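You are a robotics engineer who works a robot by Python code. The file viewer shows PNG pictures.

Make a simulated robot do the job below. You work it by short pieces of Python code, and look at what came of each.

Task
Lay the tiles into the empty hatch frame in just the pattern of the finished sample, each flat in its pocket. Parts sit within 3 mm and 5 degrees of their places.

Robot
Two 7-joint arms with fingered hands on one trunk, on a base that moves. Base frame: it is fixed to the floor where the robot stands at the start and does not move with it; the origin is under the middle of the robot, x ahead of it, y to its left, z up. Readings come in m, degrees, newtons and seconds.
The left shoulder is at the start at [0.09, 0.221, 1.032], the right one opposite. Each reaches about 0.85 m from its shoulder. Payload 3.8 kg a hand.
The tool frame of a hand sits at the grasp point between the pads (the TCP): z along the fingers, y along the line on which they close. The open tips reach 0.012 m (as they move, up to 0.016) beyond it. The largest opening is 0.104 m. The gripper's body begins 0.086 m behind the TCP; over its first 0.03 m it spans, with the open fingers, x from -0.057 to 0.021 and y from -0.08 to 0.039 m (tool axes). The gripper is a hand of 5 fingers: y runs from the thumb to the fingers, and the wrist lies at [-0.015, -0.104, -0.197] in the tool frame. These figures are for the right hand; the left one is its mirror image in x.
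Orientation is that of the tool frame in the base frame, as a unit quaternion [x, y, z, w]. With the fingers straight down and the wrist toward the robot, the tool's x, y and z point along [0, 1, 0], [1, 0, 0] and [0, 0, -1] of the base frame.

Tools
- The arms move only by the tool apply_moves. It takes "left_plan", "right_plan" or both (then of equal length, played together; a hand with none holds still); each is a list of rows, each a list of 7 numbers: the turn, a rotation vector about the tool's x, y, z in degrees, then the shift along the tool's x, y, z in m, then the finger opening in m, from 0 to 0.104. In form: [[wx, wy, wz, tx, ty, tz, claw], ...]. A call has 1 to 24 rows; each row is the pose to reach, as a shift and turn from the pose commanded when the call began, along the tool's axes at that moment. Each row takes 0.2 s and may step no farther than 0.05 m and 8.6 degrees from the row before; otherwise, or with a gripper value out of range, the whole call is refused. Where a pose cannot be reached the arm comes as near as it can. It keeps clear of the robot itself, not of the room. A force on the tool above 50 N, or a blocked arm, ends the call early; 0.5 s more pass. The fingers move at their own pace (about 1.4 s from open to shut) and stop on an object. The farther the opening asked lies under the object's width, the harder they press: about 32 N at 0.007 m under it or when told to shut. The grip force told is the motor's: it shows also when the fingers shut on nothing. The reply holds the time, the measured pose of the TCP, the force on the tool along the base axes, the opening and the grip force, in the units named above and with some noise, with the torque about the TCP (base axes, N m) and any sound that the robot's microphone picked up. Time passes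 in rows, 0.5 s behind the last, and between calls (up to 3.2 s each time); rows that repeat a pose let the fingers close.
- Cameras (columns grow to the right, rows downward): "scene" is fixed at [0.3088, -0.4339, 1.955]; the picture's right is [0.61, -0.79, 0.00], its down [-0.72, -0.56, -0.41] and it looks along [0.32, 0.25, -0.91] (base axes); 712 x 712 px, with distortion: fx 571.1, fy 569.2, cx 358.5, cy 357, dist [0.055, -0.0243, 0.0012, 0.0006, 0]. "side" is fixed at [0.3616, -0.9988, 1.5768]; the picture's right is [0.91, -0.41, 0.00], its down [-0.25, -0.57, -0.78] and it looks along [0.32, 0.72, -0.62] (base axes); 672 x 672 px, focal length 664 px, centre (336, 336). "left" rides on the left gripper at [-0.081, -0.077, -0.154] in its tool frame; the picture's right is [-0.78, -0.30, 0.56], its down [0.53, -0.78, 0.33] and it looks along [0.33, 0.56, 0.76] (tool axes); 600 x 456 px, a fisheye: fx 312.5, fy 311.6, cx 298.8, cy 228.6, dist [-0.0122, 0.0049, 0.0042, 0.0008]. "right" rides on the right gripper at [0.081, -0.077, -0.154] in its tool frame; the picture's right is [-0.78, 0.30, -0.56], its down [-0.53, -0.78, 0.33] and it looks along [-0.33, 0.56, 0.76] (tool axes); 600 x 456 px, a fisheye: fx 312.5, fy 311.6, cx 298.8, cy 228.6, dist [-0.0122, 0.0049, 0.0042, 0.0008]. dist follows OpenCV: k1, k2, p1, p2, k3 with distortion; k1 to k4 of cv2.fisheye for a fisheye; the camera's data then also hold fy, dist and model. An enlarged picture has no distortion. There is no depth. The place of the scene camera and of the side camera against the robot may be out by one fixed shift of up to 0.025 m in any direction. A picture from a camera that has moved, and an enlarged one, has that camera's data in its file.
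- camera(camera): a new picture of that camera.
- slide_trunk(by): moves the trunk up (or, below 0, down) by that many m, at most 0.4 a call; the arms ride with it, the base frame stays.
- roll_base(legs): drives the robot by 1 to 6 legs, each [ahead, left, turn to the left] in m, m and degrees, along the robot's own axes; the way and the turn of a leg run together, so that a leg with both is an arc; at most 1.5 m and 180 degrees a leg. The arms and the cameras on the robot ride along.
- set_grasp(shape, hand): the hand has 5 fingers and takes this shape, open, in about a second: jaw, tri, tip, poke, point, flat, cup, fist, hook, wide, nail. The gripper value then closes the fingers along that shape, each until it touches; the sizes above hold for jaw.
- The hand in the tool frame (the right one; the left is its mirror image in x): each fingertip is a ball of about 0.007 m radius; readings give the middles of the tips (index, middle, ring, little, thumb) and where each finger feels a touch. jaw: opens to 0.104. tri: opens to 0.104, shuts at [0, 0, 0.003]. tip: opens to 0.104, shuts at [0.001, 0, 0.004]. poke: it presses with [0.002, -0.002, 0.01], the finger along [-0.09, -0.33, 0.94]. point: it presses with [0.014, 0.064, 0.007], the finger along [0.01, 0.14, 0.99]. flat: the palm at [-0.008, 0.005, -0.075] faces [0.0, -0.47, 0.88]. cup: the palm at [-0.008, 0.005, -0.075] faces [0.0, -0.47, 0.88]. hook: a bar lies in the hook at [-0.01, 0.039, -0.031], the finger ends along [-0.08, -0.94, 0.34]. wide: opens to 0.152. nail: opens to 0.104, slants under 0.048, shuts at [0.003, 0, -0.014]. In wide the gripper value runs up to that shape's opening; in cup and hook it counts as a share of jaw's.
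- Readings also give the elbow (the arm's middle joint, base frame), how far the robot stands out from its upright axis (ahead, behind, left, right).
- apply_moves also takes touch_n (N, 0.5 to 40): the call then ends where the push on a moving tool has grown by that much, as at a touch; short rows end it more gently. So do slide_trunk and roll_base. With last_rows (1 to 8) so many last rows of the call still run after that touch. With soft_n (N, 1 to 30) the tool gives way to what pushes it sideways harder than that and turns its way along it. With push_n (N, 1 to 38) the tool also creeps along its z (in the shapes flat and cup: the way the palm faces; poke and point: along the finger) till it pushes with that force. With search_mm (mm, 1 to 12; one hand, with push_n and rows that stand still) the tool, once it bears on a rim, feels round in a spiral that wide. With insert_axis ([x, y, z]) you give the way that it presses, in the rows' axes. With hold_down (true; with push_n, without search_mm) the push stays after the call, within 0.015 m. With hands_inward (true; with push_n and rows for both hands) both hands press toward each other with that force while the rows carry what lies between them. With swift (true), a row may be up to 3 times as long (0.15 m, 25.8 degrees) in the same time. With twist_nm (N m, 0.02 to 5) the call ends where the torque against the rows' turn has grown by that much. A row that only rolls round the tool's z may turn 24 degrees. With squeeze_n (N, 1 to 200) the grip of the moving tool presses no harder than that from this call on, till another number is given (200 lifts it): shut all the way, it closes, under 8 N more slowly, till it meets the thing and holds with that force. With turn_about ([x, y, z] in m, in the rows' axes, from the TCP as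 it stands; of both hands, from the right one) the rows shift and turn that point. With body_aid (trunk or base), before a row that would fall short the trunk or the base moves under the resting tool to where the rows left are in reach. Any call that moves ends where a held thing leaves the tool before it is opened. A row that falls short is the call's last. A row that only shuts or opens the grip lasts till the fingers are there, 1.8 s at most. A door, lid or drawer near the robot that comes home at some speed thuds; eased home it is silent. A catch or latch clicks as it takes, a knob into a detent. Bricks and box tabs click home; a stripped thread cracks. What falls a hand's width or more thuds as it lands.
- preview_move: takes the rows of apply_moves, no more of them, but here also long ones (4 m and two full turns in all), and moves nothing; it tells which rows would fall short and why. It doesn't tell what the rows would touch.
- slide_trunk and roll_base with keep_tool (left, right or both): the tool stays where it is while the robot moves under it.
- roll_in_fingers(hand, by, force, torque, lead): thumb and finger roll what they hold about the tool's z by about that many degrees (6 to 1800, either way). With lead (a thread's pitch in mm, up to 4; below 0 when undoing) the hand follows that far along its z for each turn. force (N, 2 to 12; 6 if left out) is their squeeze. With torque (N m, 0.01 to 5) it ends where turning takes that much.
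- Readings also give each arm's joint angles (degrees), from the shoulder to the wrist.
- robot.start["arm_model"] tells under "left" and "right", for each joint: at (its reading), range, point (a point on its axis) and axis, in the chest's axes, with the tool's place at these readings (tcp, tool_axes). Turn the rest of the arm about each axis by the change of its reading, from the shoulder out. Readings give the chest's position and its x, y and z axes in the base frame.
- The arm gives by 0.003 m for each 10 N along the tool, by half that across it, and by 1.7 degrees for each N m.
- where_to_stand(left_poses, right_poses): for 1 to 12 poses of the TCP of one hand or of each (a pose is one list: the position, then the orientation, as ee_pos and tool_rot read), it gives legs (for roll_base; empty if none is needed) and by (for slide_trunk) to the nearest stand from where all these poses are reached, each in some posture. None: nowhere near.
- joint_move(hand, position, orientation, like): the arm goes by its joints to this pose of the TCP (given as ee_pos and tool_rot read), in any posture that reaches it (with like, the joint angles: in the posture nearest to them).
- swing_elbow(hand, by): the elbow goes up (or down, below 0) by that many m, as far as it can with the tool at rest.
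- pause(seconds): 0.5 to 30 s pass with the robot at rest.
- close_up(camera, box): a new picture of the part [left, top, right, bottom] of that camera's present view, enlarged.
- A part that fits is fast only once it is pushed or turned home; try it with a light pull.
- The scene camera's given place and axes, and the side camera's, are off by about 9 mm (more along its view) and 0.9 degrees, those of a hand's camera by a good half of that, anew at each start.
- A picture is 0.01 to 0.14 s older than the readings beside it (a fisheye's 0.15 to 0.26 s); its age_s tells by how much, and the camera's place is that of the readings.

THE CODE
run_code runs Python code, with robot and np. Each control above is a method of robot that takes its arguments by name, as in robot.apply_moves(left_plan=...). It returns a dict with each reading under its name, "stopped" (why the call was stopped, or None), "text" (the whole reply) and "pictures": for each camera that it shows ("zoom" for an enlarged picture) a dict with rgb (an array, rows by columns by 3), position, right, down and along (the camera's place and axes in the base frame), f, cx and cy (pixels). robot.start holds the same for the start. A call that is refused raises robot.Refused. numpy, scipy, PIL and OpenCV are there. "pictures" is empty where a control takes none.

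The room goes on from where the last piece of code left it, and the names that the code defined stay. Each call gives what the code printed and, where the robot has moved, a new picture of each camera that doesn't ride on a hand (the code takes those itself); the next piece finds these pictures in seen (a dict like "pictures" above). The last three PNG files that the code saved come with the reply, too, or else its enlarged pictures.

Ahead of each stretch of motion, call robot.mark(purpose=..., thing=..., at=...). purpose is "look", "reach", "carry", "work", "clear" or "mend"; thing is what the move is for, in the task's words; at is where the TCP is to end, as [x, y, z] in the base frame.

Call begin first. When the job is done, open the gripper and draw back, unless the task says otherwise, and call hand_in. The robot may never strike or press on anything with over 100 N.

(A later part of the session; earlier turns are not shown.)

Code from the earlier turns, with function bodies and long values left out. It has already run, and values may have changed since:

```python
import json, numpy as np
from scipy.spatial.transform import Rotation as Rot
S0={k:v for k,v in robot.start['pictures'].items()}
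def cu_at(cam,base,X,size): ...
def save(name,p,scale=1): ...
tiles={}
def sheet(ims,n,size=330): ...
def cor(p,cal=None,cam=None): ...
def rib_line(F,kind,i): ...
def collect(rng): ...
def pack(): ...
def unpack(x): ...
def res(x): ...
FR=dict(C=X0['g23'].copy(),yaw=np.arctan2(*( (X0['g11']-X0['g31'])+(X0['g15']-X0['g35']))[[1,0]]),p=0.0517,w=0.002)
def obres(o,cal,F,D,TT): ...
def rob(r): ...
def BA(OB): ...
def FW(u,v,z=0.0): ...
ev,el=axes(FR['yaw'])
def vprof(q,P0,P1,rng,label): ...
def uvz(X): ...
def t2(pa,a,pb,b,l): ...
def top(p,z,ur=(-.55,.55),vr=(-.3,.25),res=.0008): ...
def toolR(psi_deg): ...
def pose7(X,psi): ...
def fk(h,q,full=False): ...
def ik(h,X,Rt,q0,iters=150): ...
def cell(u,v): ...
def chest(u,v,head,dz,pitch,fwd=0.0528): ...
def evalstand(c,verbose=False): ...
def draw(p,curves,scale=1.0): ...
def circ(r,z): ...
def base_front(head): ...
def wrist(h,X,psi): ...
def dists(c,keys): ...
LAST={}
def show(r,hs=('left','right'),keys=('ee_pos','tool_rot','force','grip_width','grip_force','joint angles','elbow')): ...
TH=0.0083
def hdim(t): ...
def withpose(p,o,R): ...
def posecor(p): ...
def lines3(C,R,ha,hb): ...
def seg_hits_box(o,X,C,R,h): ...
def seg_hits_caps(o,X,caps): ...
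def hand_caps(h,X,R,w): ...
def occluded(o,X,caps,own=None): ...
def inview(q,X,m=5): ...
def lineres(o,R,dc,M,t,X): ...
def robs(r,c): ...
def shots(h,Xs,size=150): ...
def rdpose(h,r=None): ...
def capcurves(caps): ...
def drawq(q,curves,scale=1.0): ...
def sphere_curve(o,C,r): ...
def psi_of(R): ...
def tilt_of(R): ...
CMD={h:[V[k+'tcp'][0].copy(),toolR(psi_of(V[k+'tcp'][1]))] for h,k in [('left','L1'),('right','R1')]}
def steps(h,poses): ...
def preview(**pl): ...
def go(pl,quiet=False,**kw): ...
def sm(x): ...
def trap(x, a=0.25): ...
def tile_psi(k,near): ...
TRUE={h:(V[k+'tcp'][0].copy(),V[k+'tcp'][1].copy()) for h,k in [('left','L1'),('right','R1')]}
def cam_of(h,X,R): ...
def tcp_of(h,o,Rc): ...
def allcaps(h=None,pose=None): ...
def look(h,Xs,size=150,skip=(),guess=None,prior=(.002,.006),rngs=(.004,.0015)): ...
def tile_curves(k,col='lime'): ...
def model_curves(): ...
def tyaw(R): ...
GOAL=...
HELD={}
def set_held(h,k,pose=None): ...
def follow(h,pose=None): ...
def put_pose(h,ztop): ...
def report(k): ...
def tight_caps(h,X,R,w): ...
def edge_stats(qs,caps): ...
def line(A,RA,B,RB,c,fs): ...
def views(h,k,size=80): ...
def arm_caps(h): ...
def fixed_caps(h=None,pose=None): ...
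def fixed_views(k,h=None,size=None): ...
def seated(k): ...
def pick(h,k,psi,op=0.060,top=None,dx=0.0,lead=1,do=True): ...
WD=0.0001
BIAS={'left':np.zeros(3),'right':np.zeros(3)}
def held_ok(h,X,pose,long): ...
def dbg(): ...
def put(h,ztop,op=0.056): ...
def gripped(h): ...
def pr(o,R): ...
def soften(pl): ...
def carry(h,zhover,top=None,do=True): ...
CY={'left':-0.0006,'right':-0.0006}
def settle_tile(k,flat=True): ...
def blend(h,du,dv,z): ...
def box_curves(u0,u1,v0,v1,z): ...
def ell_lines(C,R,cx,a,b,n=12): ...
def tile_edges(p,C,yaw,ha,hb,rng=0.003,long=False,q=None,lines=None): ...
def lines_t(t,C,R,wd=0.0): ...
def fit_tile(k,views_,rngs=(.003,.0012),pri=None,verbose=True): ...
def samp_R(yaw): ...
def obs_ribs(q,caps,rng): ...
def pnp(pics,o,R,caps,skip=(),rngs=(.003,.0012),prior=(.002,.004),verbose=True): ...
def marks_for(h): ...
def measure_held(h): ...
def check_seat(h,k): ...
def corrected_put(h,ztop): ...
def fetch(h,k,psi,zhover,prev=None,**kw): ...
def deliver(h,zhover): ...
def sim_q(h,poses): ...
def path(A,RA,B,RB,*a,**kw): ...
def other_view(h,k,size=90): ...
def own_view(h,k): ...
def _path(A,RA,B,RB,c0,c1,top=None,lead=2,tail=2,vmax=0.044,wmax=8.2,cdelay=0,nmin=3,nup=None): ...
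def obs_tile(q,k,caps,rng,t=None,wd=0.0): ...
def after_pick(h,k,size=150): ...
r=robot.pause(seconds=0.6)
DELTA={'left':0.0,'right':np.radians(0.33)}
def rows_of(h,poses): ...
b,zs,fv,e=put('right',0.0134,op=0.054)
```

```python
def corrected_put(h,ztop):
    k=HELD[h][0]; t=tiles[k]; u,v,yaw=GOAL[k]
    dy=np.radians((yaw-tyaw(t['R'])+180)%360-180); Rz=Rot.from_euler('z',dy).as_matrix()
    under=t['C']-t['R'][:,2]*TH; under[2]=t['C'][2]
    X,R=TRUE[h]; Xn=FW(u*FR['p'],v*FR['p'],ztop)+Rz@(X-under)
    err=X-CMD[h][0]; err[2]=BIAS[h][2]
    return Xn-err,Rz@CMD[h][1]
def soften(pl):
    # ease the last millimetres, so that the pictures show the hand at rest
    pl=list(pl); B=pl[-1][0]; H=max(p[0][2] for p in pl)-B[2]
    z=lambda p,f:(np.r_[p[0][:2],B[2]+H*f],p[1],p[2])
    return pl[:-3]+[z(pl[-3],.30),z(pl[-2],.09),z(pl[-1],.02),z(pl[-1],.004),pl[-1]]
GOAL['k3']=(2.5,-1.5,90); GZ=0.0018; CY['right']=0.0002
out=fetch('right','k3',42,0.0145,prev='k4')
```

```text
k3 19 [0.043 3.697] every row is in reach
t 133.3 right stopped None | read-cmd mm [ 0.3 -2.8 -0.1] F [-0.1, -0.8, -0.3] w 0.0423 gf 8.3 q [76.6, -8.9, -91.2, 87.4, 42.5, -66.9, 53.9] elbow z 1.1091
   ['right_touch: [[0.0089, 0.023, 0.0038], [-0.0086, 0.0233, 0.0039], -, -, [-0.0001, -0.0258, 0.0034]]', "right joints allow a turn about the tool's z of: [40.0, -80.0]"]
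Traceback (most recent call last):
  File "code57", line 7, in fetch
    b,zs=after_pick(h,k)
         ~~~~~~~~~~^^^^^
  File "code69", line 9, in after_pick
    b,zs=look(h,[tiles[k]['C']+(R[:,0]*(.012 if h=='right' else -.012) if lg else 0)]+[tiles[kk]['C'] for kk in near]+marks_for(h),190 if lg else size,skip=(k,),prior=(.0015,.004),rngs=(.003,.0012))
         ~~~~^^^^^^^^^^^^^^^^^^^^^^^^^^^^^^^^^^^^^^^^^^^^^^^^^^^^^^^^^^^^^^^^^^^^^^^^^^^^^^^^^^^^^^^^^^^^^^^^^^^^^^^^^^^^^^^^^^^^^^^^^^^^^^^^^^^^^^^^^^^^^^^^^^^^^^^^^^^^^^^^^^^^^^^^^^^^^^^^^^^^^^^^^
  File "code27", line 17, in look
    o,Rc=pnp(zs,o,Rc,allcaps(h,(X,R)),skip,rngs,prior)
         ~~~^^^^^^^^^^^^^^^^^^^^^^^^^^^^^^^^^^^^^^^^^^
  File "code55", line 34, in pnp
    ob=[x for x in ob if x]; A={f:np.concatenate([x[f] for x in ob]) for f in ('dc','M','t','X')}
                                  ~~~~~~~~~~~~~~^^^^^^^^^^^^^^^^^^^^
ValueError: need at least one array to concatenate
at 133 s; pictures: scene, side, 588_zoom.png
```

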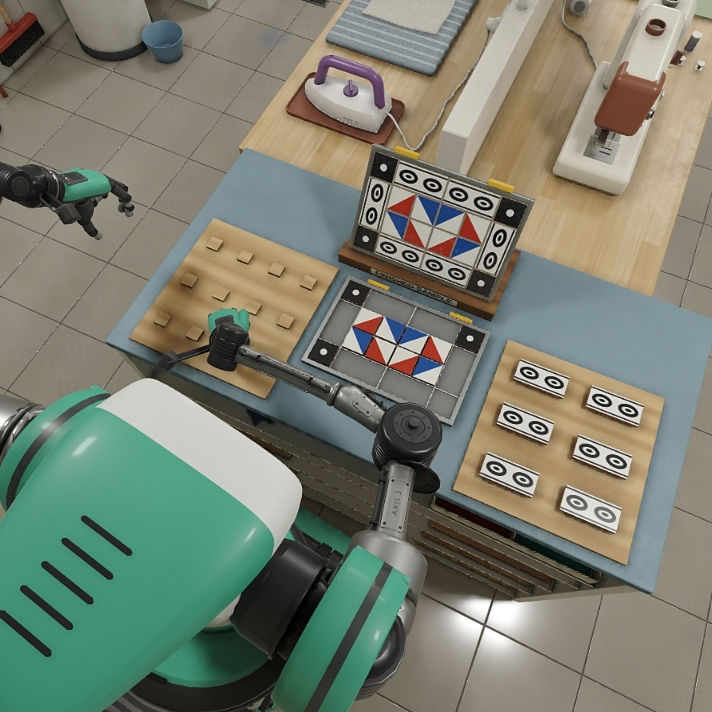

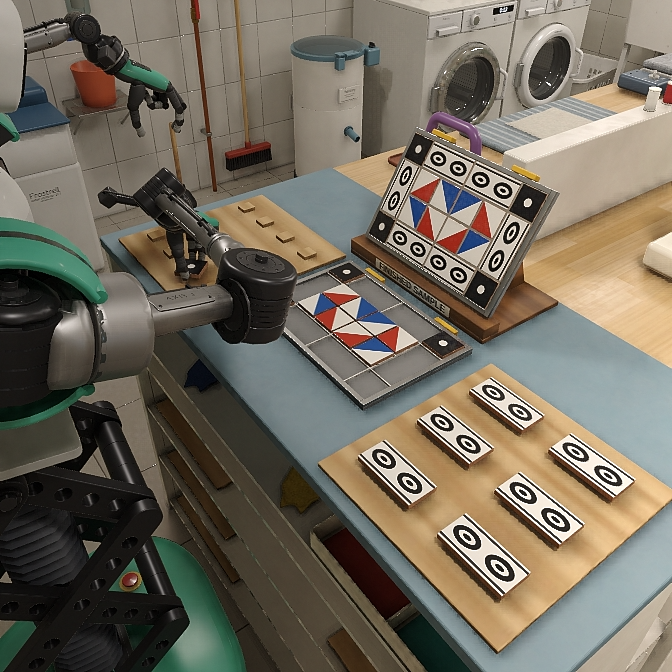

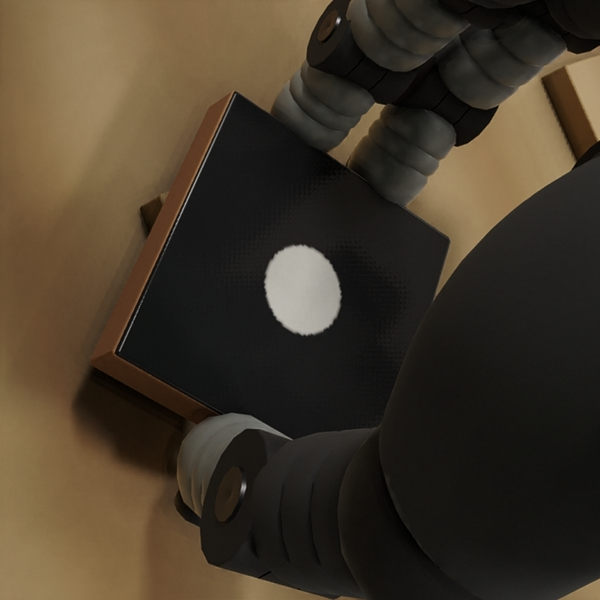

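```python
_pnp=pnp
def pnp(pics,o,R,*a,**kw):
    try: return _pnp(pics,o,R,*a,**kw)
    except ValueError: print('no landmarks; commanded pose used'); return o,R
b,zs=after_pick('right','k3'); settle_tile('k4')
c=HELD['right'][1]; assert abs(c[0])<.004 and abs(c[1])<.003 and -.001<c[2]<.004
out=deliver('right',0.0145)
```

```text
no landmarks; commanded pose used
right true-cmd uvz mm [ 0. -0.  0.] dpsi 0.0 tilt [ 0. -0.] true-read [-0.3  2.8  0.1]
fit k3 [('right', [11, 3, 3, 5, 12])] in 27 / 34 med mm 0.05
tile moved mm [-0.02 -0.99 -0.29] -0.4 in hand [-0.56 -0.81  2.09]
fit k4 [('side', [11, 11, 11, 11, 12]), ('scene', [11, 11, 11, 11, 12])] in 107 / 112 med mm 0.032
k4 off mm u -0.39 v -0.02 top over ribs 4.86  dyaw -0.03  tilt [-0.04  0.07]
k3 18 [0.042 3.991] psi 0.4 every row is in reach
t 137.2 right stopped None | read-cmd mm [ 0.3 -4.5 -0.8] F [0.4, 0.0, -0.8] w 0.042 gf 8.3 q [73.8, 59.9, -83.5, 122.6, 41.6, -66.7, 64.5] elbow z 1.1413
   ['right_touch: [[0.0089, 0.0229, 0.0037], [-0.0086, 0.0223, 0.004], -, -, [-0.0006, -0.0267, 0.0035]]', "right joints allow a turn about the tool's z of: [120.0, -210.0]"]
pnp {'ribs': (45, 0.13), 'edges': (382, 0.37), 'prints': (125, 0.22)} sd [0.11 0.19 0.13]
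right true-cmd uvz mm [0.3  1.   0.36] dpsi -0.02 tilt [-0.13  0.07] true-read [0.8 4.4 1.2]
fit k3 [('right', [11, 4, 3, 5, 12])] in 34 / 35 med mm 0.022
k3 off mm u 0.13 v -0.53 top over ribs 15.05  dyaw 0.48  tilt [0.07 0.35]
fit k3 [('right', [11, 4, 3, 5, 12]), ('side', [2, 11, 3, 1, 12])] in 63 / 64 med mm 0.041
in hand mm [-0.59 -1.05  2.36] was [-0.56  0.2   2.09]
k3 off mm u 0.34 v -0.25 top over ribs 14.59  dyaw 0.50  tilt [-0.24  0.41]
at 137 s; pictures: scene, side, a.png
```

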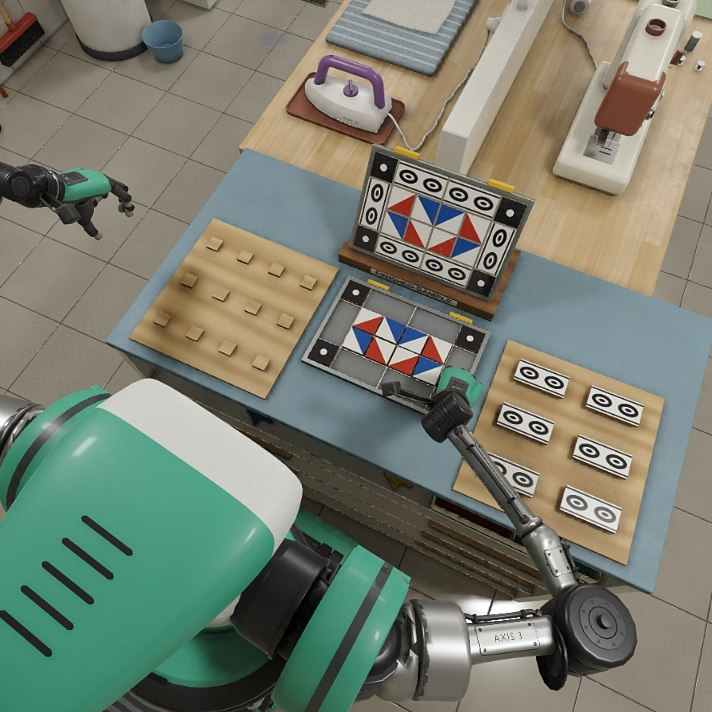

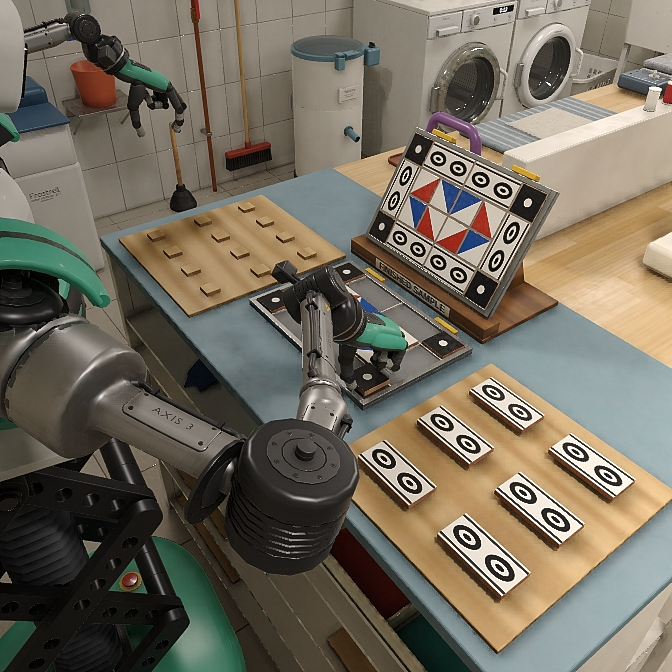

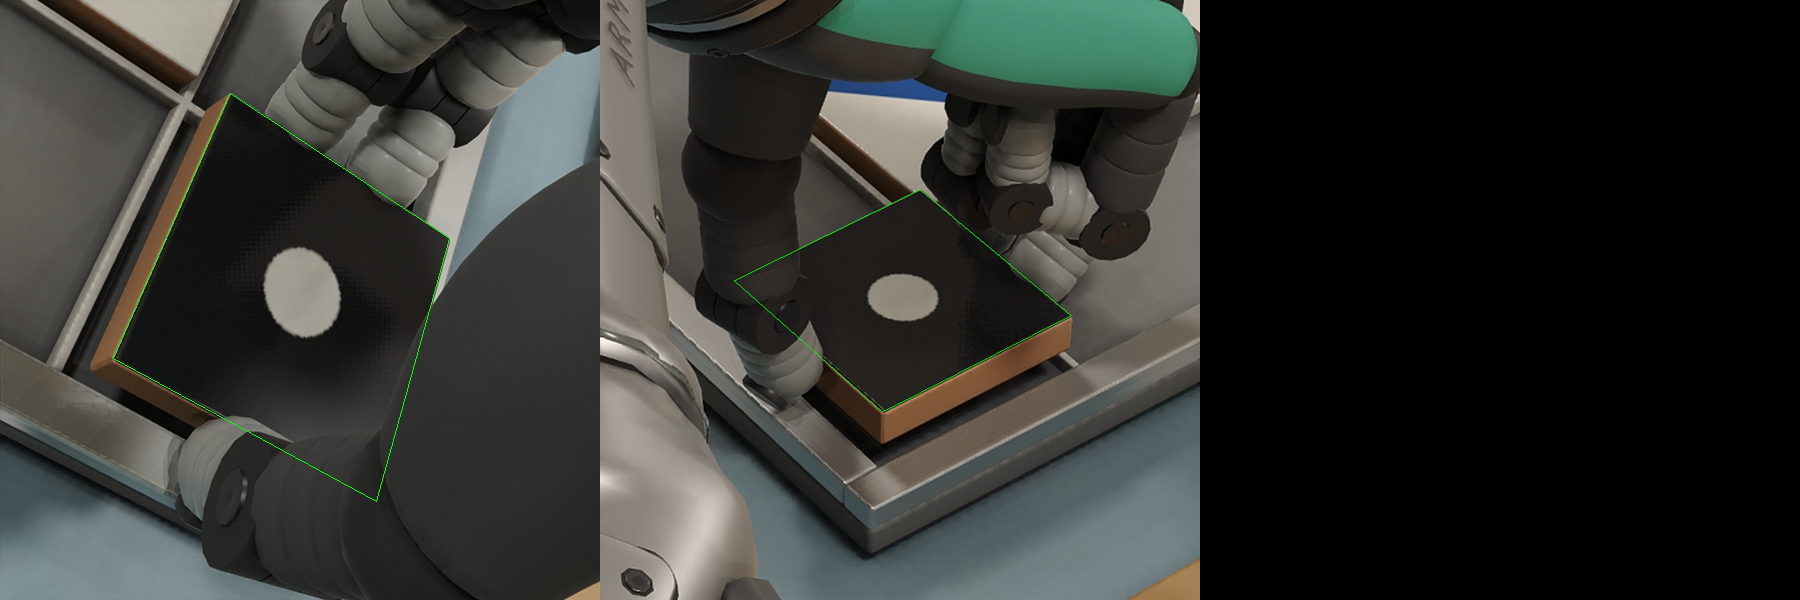

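```python
blend('right',0.25,-0.38,14.8)
b,zs,fv,e=put('right',0.0113,op=0.055)
```

```text
correction uvz mm [-0.27  0.44 -3.14] -0.5
t 139.1 right stopped None | read-cmd mm [ 0.6 -3.8 -0.7] F [0.1, 0.4, 0.3] w 0.0552 gf 0.0 q [73.4, 59.5, -83.6, 122.5, 40.9, -66.9, 65.3] elbow z 1.1368
   ["right joints allow a turn about the tool's z of: [120.0, -210.0]"]
pnp {'ribs': (37, 0.22), 'edges': (367, 0.41), 'prints': (119, 0.26)} sd [0.13 0.2  0.19]
right true-cmd uvz mm [-0.11  0.54 -0.01] dpsi -0.0 tilt [-0.15  0.03] true-read [-0.1  4.   0.7]
fit k3 [('right', [11, 4, 3, 5, 12]), ('side', [4, 11, 4, 6, 12])] in 70 / 72 med mm 0.031
k3 off mm u -0.66 v -0.79 top over ribs 4.75  dyaw -0.00  tilt [-0.06  0.22]
at 139 s; pictures: scene, side, a.png
```

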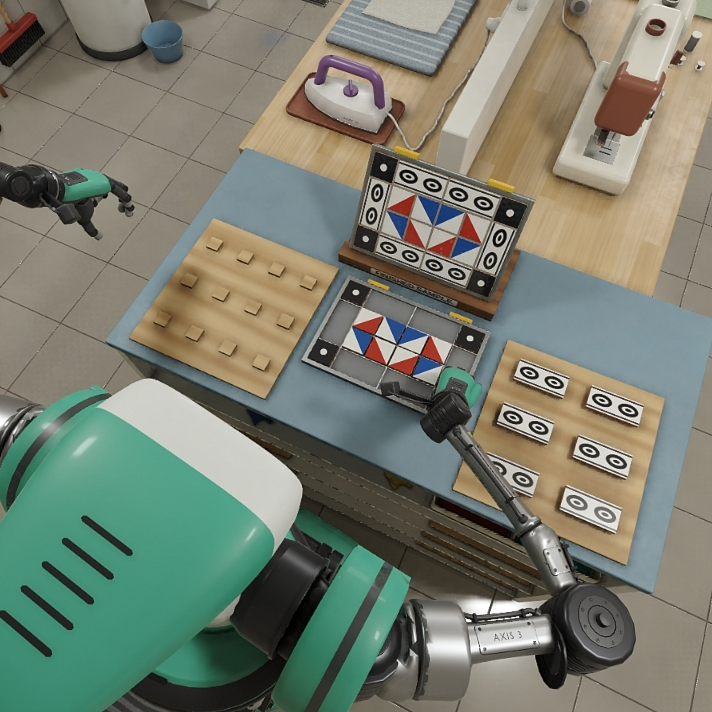

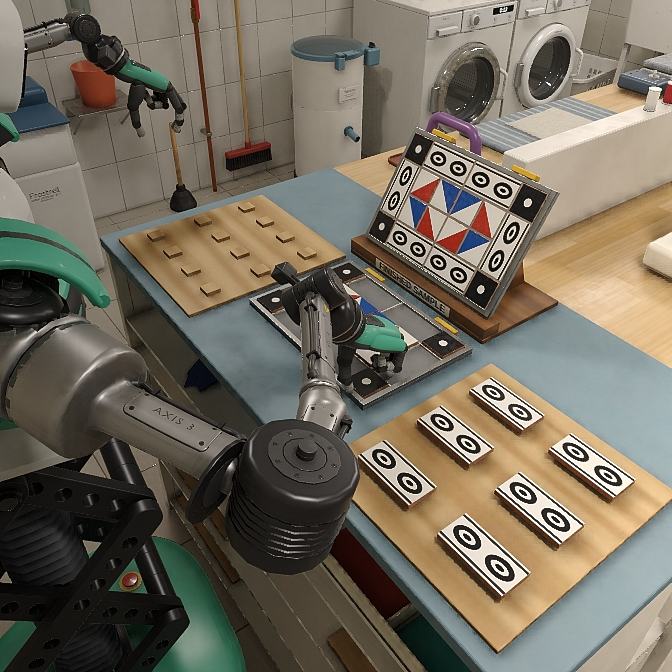

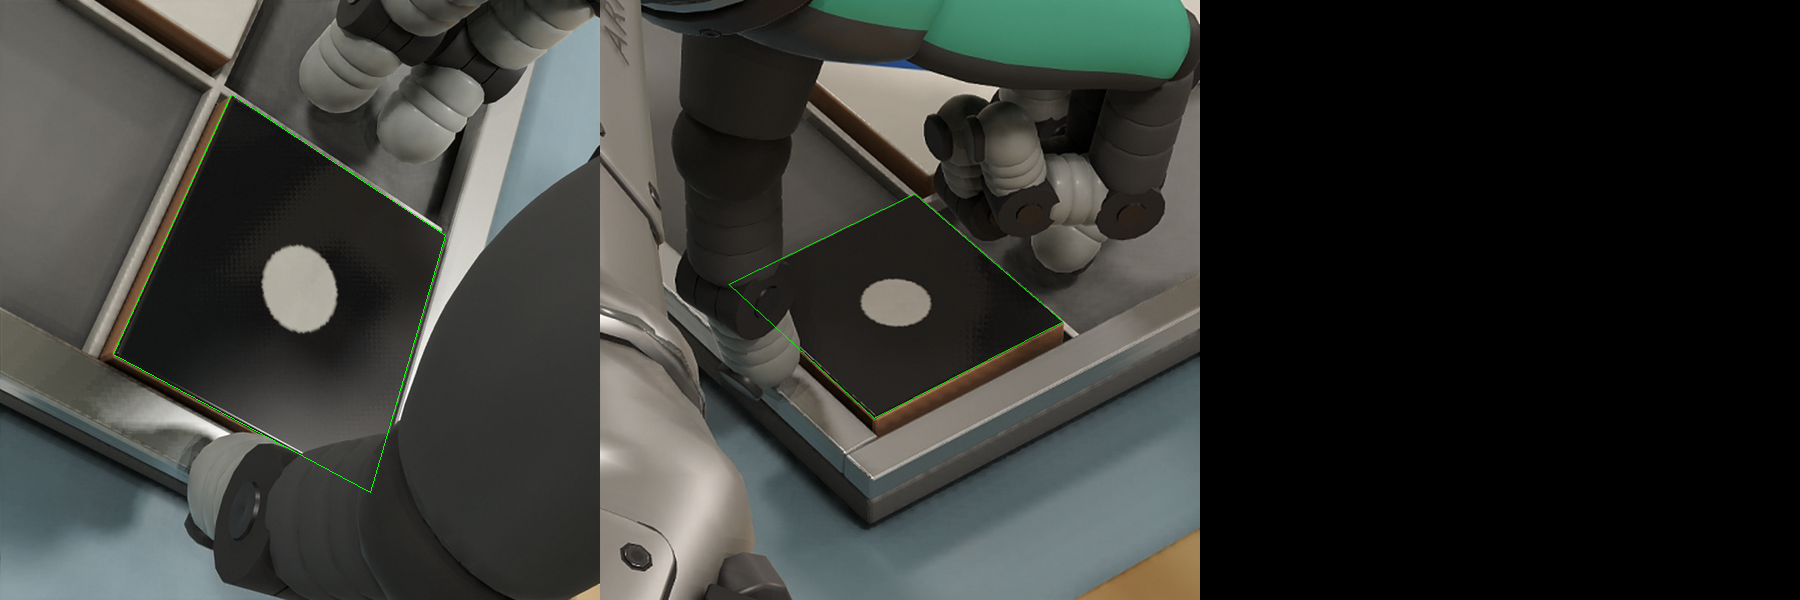

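```python
GOAL.update({'L5':(-1,-1.5,90),'L6':(1,-1.5,90),'L1':(-1,1.5,90),'L2':(1,1.5,90),'L3':(-2.5,0,180),'L4':(2.5,0,180)})
_cp2=corrected_put
def corrected_put(h,ztop):
    B,RB=_cp2(h,ztop); return B-RB[:,0]*0.0003+RB[:,1]*0.0001,RB
CY['right']=-0.0004; BIAS['right']=0.0005*ev
out=fetch('right','L5',1,0.0175,prev='k3')
```

```text
L5 12 [0.04  0.286] every row is in reach
t 142.9 right stopped None | read-cmd mm [-1.2 -4.6 -1.3] F [0.0, 0.7, -0.3] w 0.0428 gf 8.2 q [67.6, 95.2, -82.0, 130.0, 53.7, -43.4, 43.2] elbow z 1.2026
   ['right_touch: [[0.0086, 0.0223, 0.0045], [-0.0079, 0.0214, 0.0048], -, -, [-0.0001, -0.0255, 0.003]]', "right joints allow a turn about the tool's z of: [130.0, -200.0]"]
pnp {'edges': (136, 0.13), 'prints': (49, 0.11)} sd [0.32 0.47 0.65]
right true-cmd uvz mm [ 0.43  0.08 -0.48] dpsi -0.07 tilt [ 0.04 -0.04] true-read [1.3 4.2 0.8]
fit L5 [('right', [7, 0, 10, 15, 16])] in 48 / 48 med mm 0.017
tile moved mm [-1.33 -0.35 -0.11] -0.16 in hand [ 0.4  -1.44  1.43]
fit k3 [('scene', [11, 11, 11, 11, 12])] in 50 / 56 med mm 0.04
k3 off mm u -0.63 v -0.78 top over ribs 4.90  dyaw -0.16  tilt [ 0.   -0.01]
L5 16 [0.041 0.129] psi 0.1 every row is in reach
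t 146.4 right stopped None | read-cmd mm [ 0.2 -4.3 -1.3] F [0.7, -0.4, -1.1] w 0.0424 gf 8.3 q [75.9, 26.3, -86.7, 111.9, 35.7, -84.5, 80.2] elbow z 1.1117
   ['right_touch: [[0.0085, 0.0223, 0.0044], [-0.0077, 0.0223, 0.004], -, -, [0.0005, -0.0262, 0.0035]]', "right joints allow a turn about the tool's z of: [110.0, -220.0]"]
pnp {'ribs': (19, 0.17), 'edges': (281, 0.45), 'prints': (97, 0.39), 'sample': (240, 0.19)} sd [0.07 0.13 0.31]
right true-cmd uvz mm [-0.12  0.57  0.96] dpsi -0.17 tilt [0.05 0.02] true-read [0.3 4.5 2.2]
fit L5 [('right', [7, 0, 10, 15, 16])] in 48 / 48 med mm 0.014
L5 off mm u -0.17 v -1.15 top over ribs 18.35  dyaw -0.14  tilt [0.32 0.1 ]
in hand mm [ 0.45 -1.63  1.54] was [ 0.4  -0.4   1.43]
L5 off mm u -0.17 v -1.15 top over ribs 18.35  dyaw -0.14  tilt [0.32 0.1 ]
at 146 s; pictures: scene, side, a.png
```

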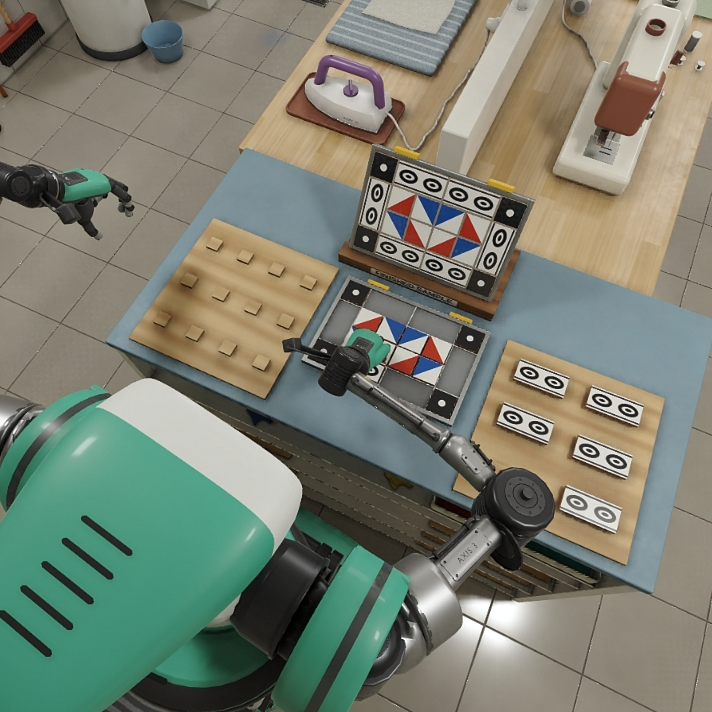

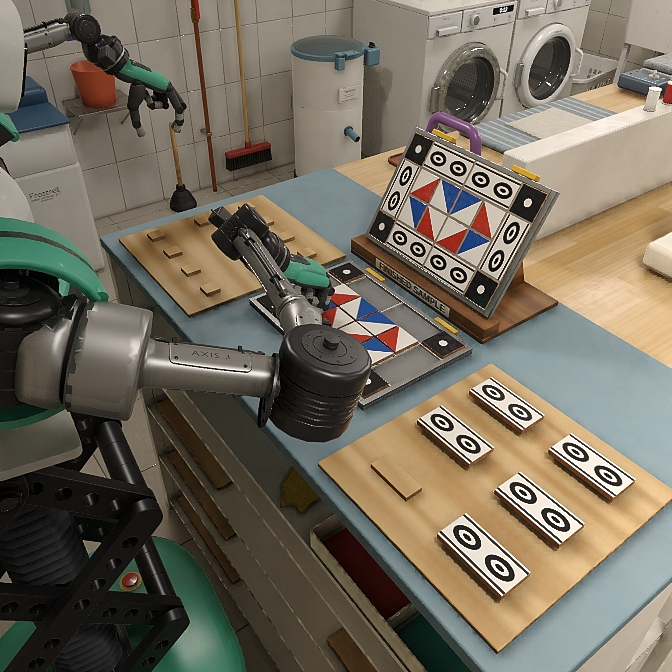

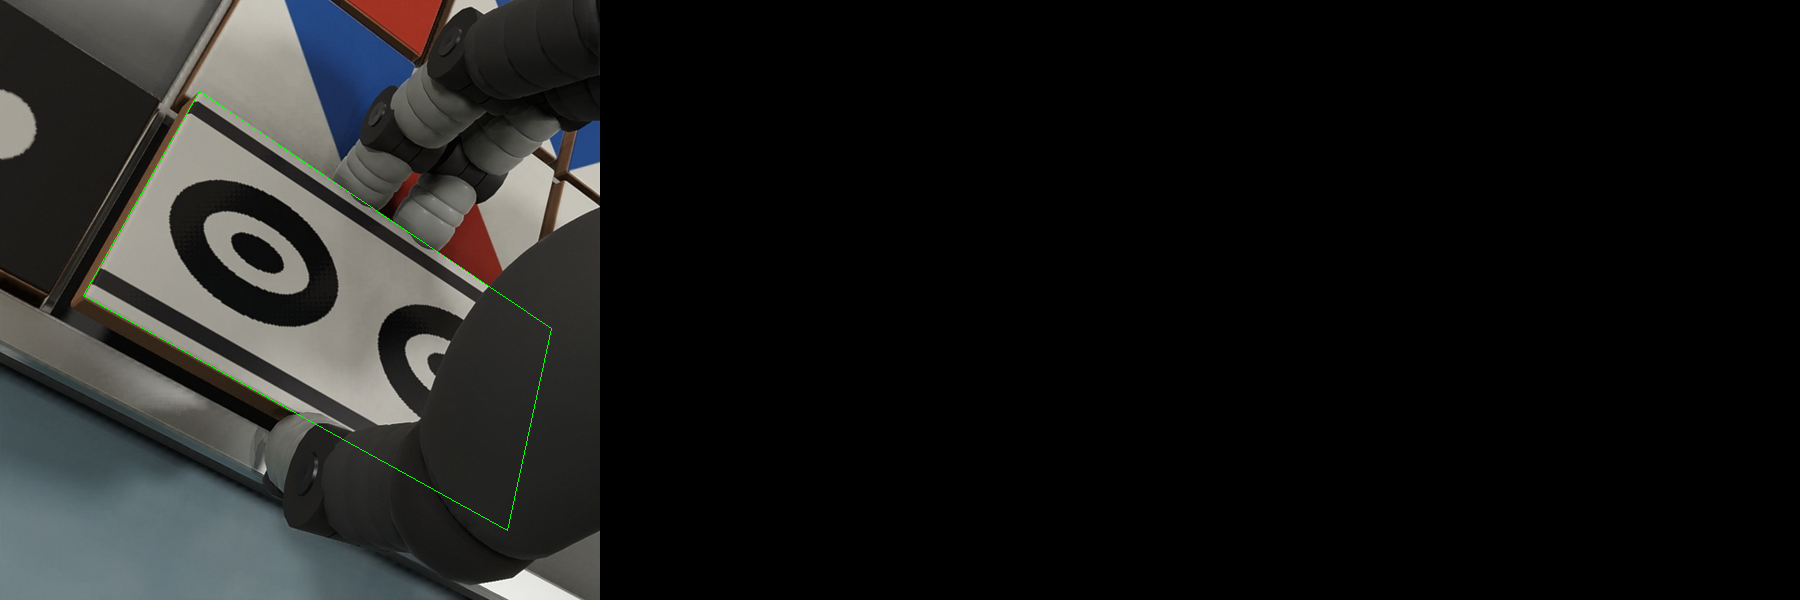

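```python
b,zs,fv,e=out; h='right'; k='L5'
own=(zs[0],[],lambda X_:held_ok(h,X_,TRUE[h],True),WD)
sv=cor(cu_at('scene',cor(S0['scene']),tiles[k]['C'],90)); save('a',drawq(sv,tile_curves(k),1.5))
C0_,R0_=tiles[k]['C'].copy(),tiles[k]['R'].copy()
tiles[k]['C'],tiles[k]['R']=fit_tile(k,[own,(sv,[(A,B,r_*.7) for A,B,r_ in fixed_caps(h,TRUE[h])],None,0)],(.0015,.001),pri=(.001,.001,.012)); report(k); dbg()
```

```text
fit L5 [('right', [7, 0, 10, 15, 16]), ('scene', [0, 6, 0, 2, 3])] in 54 / 59 med mm 0.023
L5 off mm u -0.09 v -1.02 top over ribs 18.09  dyaw -0.06  tilt [ 0.43 -0.05]
right {0: [-0.05, -0.04, -0.04, -0.03, -0.02, 0.0, 0.02], 2: [0.06, 0.03, 0.0, -0.01, -0.02, -0.01, -0.0, 0.0, 0.01, 0.02], 3: [0.01, 0.01, 0.01, 0.01, 0.02, 0.0, 0.04, 0.01, 0.0, -0.01, -0.01, -0.02, -0.03, -0.03, -0.05], 4: [-0.11], 5: [-0.03], 6: [0.0], 7: [0.0], 8: [-0.01], 9: [-0.02], 10: [-0.01], 11: [0.03], 12: [0.03], 13: [-0.01], 14: [-0.07], 15: [-0.14], 16: [0.04], 17: [0.06], 26: [0.02], 27: [0.03]}
scene {1: [-0.02, 0.0, 0.02, 0.02, 0.04, 0.03], 3: [-0.25, 0.32], 21: [-0.2], 22: [-0.35], 23: [-0.25]}
at 146 s; pictures: a.png
```

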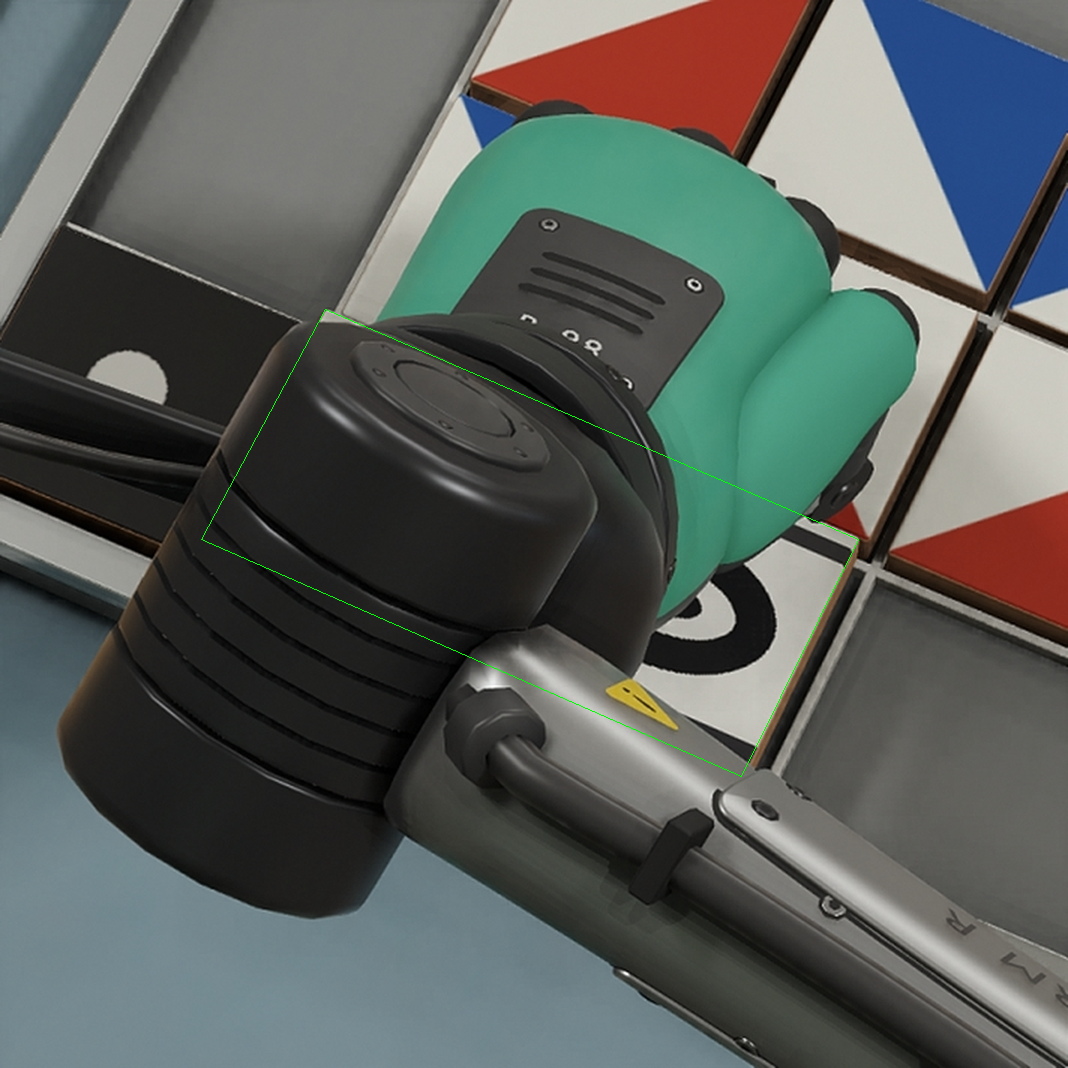

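```python
blend('right',-0.12,-1.1,18.25)
b,zs,fv,e=put('right',0.0152,op=0.055)
```

```text
correction uvz mm [ 0.48  1.19 -2.09] 0.06
t 148.3 right stopped None | read-cmd mm [ 0.3 -5.1  0.8] F [0.2, 0.7, 0.0] w 0.0554 gf 0.1 q [75.7, 26.3, -86.8, 111.6, 35.5, -84.2, 80.1] elbow z 1.1097
   ["right joints allow a turn about the tool's z of: [110.0, -220.0]"]
pnp {'ribs': (10, 0.23), 'edges': (293, 0.32), 'prints': (96, 0.12), 'sample': (240, 0.16)} sd [0.06 0.13 0.25]
right true-cmd uvz mm [0.14 0.5  0.35] dpsi -0.17 tilt [-0.04  0.03] true-read [ 0.2  5.  -0.5]
fit L5 [('right', [7, 0, 10, 15, 16])] in 48 / 48 med mm 0.017
L5 off mm u 0.51 v -0.33 top over ribs 5.03  dyaw -0.16  tilt [-0.22 -0.19]
at 148 s; pictures: scene, side, a.png
```

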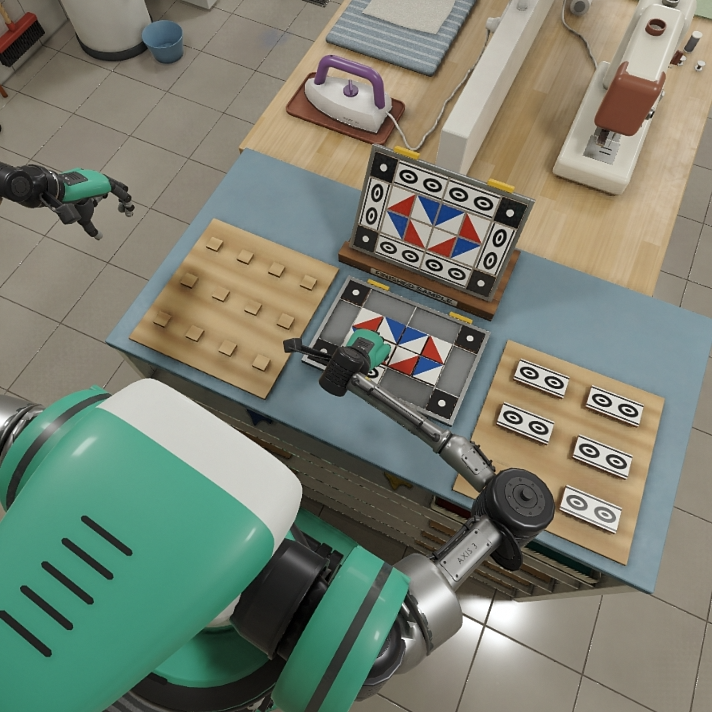

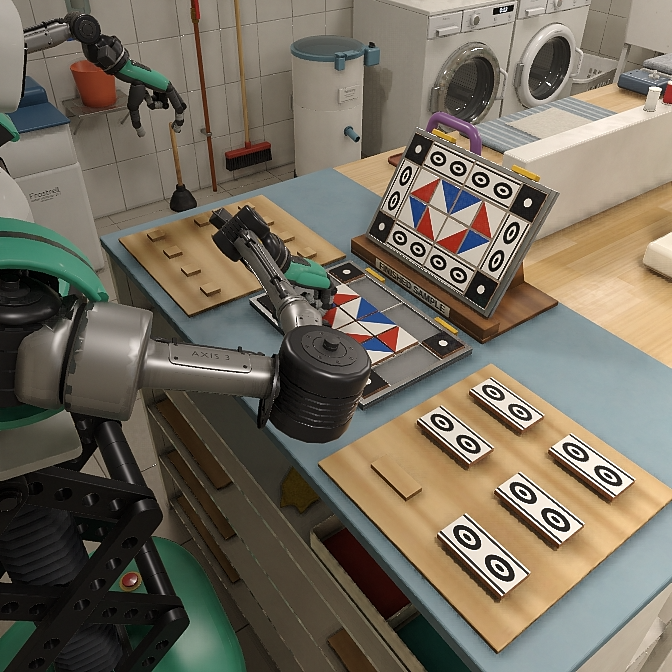

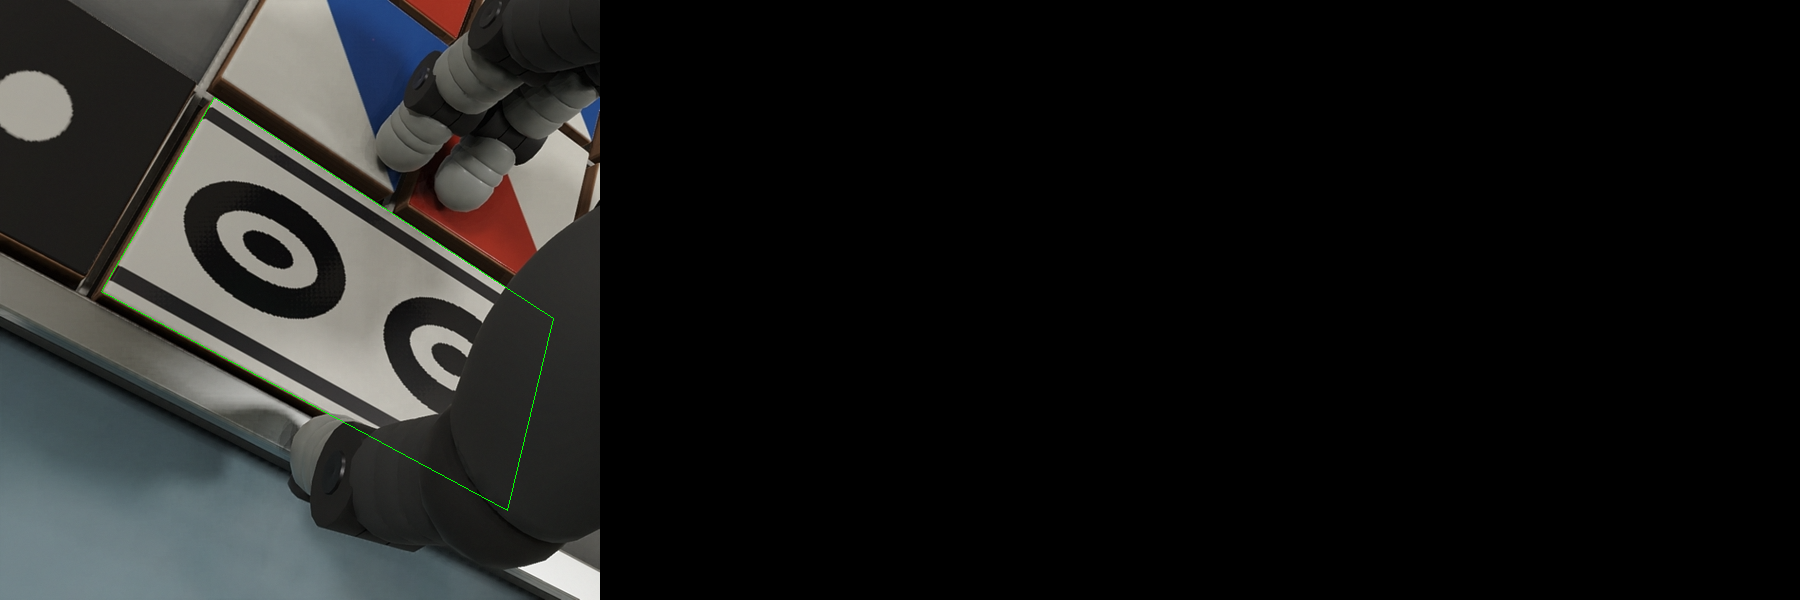

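```python
def corrected_put(h,ztop):
    B,RB=_cp2(h,ztop); return B-RB[:,0]*0.0001+RB[:,1]*0.0003,RB
CY['right']=-0.0012; GZ=0.0023
out=fetch('right','L6',1,0.0175,prev='L5')
```

```text
L6 19 [0.043 0.089] every row is in reach
t 153.5 right stopped None | read-cmd mm [-0.6 -2.8 -2.3] F [0.2, 0.2, -0.8] w 0.0437 gf 7.7 q [69.6, 100.5, -83.5, 108.0, 87.6, -33.7, 1.6] elbow z 1.2128
   ['right_touch: [[0.0087, 0.024, 0.0033], [-0.0078, 0.0238, 0.0039], -, -, [-0.0007, -0.0249, 0.0027]]', "right joints allow a turn about the tool's z of: [160.0, -170.0]"]
pnp {'edges': (160, 0.1), 'prints': (58, 0.14)} sd [0.2  0.45 0.34]
right true-cmd uvz mm [-1.12 -0.36 -0.97] dpsi -0.09 tilt [-0.11  0.11] true-read [0.1 3.9 1.3]
fit L6 [('right', [7, 0, 9, 13, 16])] in 45 / 45 med mm 0.019
tile moved mm [-0.35 -0.27  0.06] -0.29 in hand [-1.31 -0.06  1.27]
fit L5 [('side', [7, 7, 24, 24, 24]), ('scene', [7, 7, 24, 24, 24])] in 164 / 172 med mm 0.067
L5 off mm u 0.51 v -0.27 top over ribs 4.95  dyaw -0.05  tilt [ 0.07 -0.22]
L6 17 [0.042 0.102] psi 0.2 every row is in reach
t 157.1 right stopped None | read-cmd mm [ 0.9 -4.2  0.2] F [-0.5, 0.7, -1.3] w 0.0438 gf 8.0 q [74.3, 45.8, -84.4, 120.4, 37.8, -76.0, 72.2] elbow z 1.1213
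   ['right_touch: [[0.0092, 0.0242, 0.0036], [-0.0086, 0.0237, 0.0049], -, -, [-0.0007, -0.025, 0.0028]]', "right joints allow a turn about the tool's z of: [110.0, -220.0]"]
pnp {'ribs': (24, 0.34), 'edges': (642, 0.45), 'prints': (242, 0.26), 'sample': (138, 0.32)} sd [0.06 0.13 0.13]
right true-cmd uvz mm [-0.21  0.75  0.36] dpsi 0.24 tilt [0.  0.2] true-read [-0.2  4.6  0.2]
fit L6 [('right', [7, 0, 9, 13, 16])] in 45 / 45 med mm 0.029
L6 off mm u -0.36 v 1.17 top over ribs 17.55  dyaw 0.25  tilt [0.5  0.26]
fit L6 [('right', [7, 0, 9, 13, 16]), ('side', [0, 1, 0, 8, 7])] in 61 / 61 med mm 0.021
in hand mm [-1.2  -0.14  1.8 ] was [-1.31 -1.2   1.27]
L6 off mm u -0.32 v 1.32 top over ribs 17.33  dyaw 0.51  tilt [0.84 0.22]
at 157 s; pictures: scene, side, a.png
```

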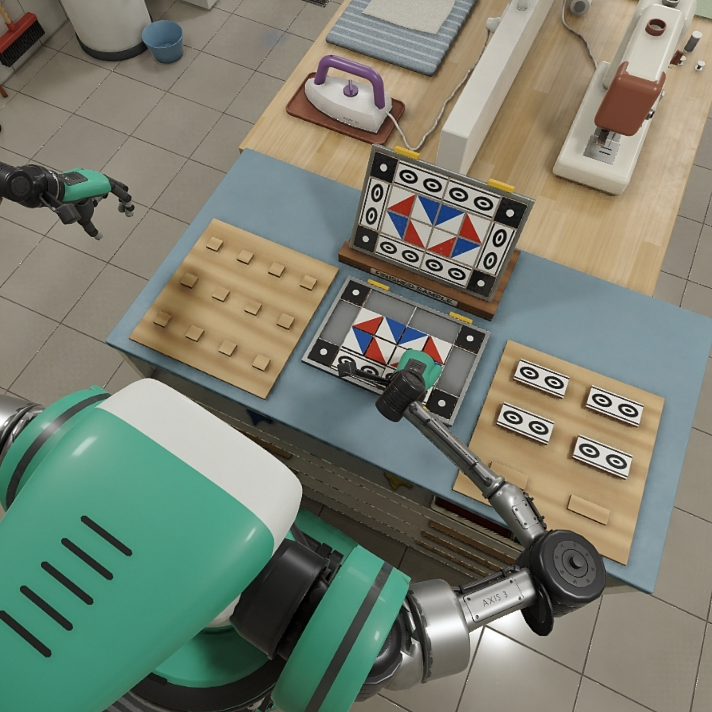

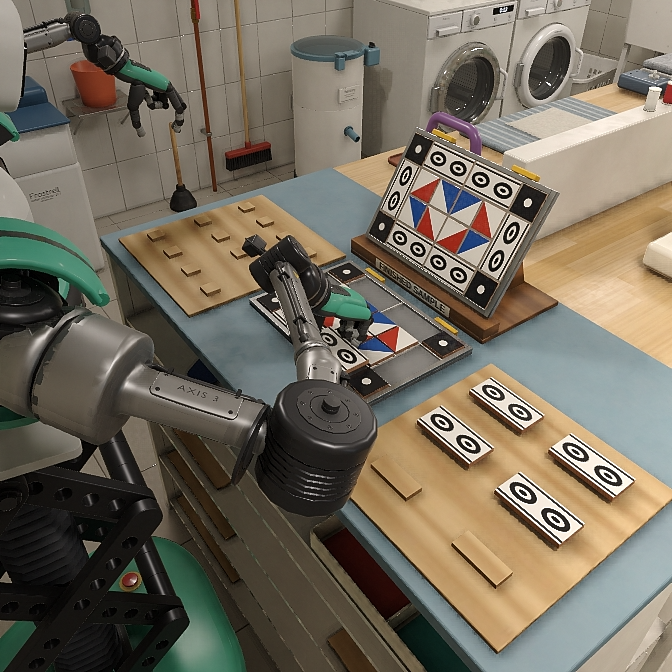

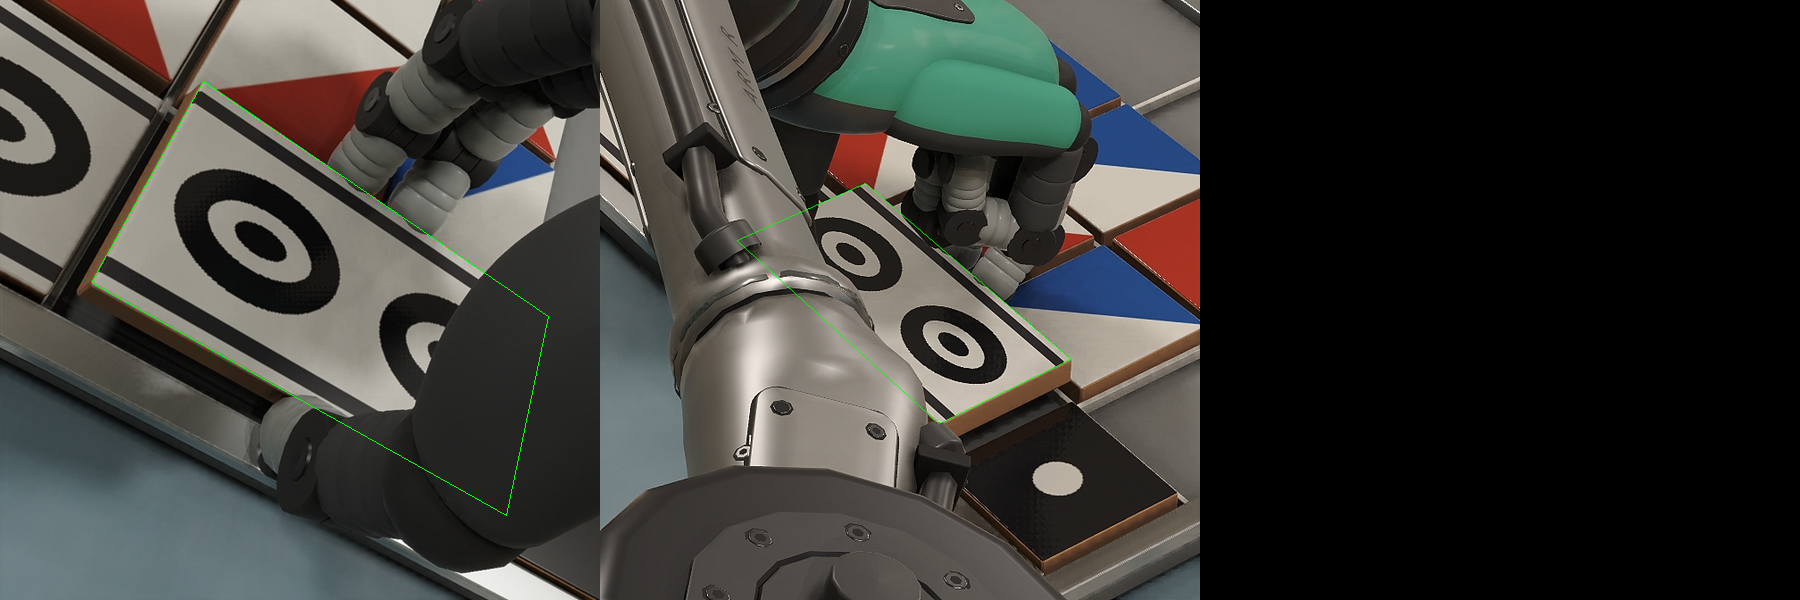

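```python
tiles['L6']['R']=Rot.from_euler('z',-0.08,degrees=True).as_matrix()@tiles['L6']['R']
blend('right',-0.33,1.27,17.45)
b,zs,fv,e=put('right',0.0152,op=0.055)
```

```text
correction uvz mm [ 0.56 -0.93 -1.89] -0.43
t 159.0 right stopped None | read-cmd mm [-0.3 -4.5  0.4] F [-0.2, -0.5, 0.0] w 0.0543 gf 0.2 q [74.0, 45.7, -84.4, 120.4, 37.2, -76.4, 73.0] elbow z 1.1197
   ['right_touch: [-, [-0.0129, 0.0344, 0.0124], -, -, -]', "right joints allow a turn about the tool's z of: [110.0, -220.0]"]
pnp {'ribs': (10, 0.22), 'edges': (656, 0.31), 'prints': (239, 0.12), 'sample': (127, 0.14)} sd [0.06 0.14 0.14]
right true-cmd uvz mm [0.25 0.8  0.36] dpsi -0.01 tilt [-0.06  0.14] true-read [ 1.2  4.4 -0. ]
fit L6 [('right', [7, 0, 10, 13, 16]), ('side', [0, 0, 0, 15, 3])] in 64 / 64 med mm 0.028
L6 off mm u 0.32 v 0.27 top over ribs 4.98  dyaw -0.73  tilt [-0.35 -0.12]
at 159 s; pictures: scene, side, a.png
```

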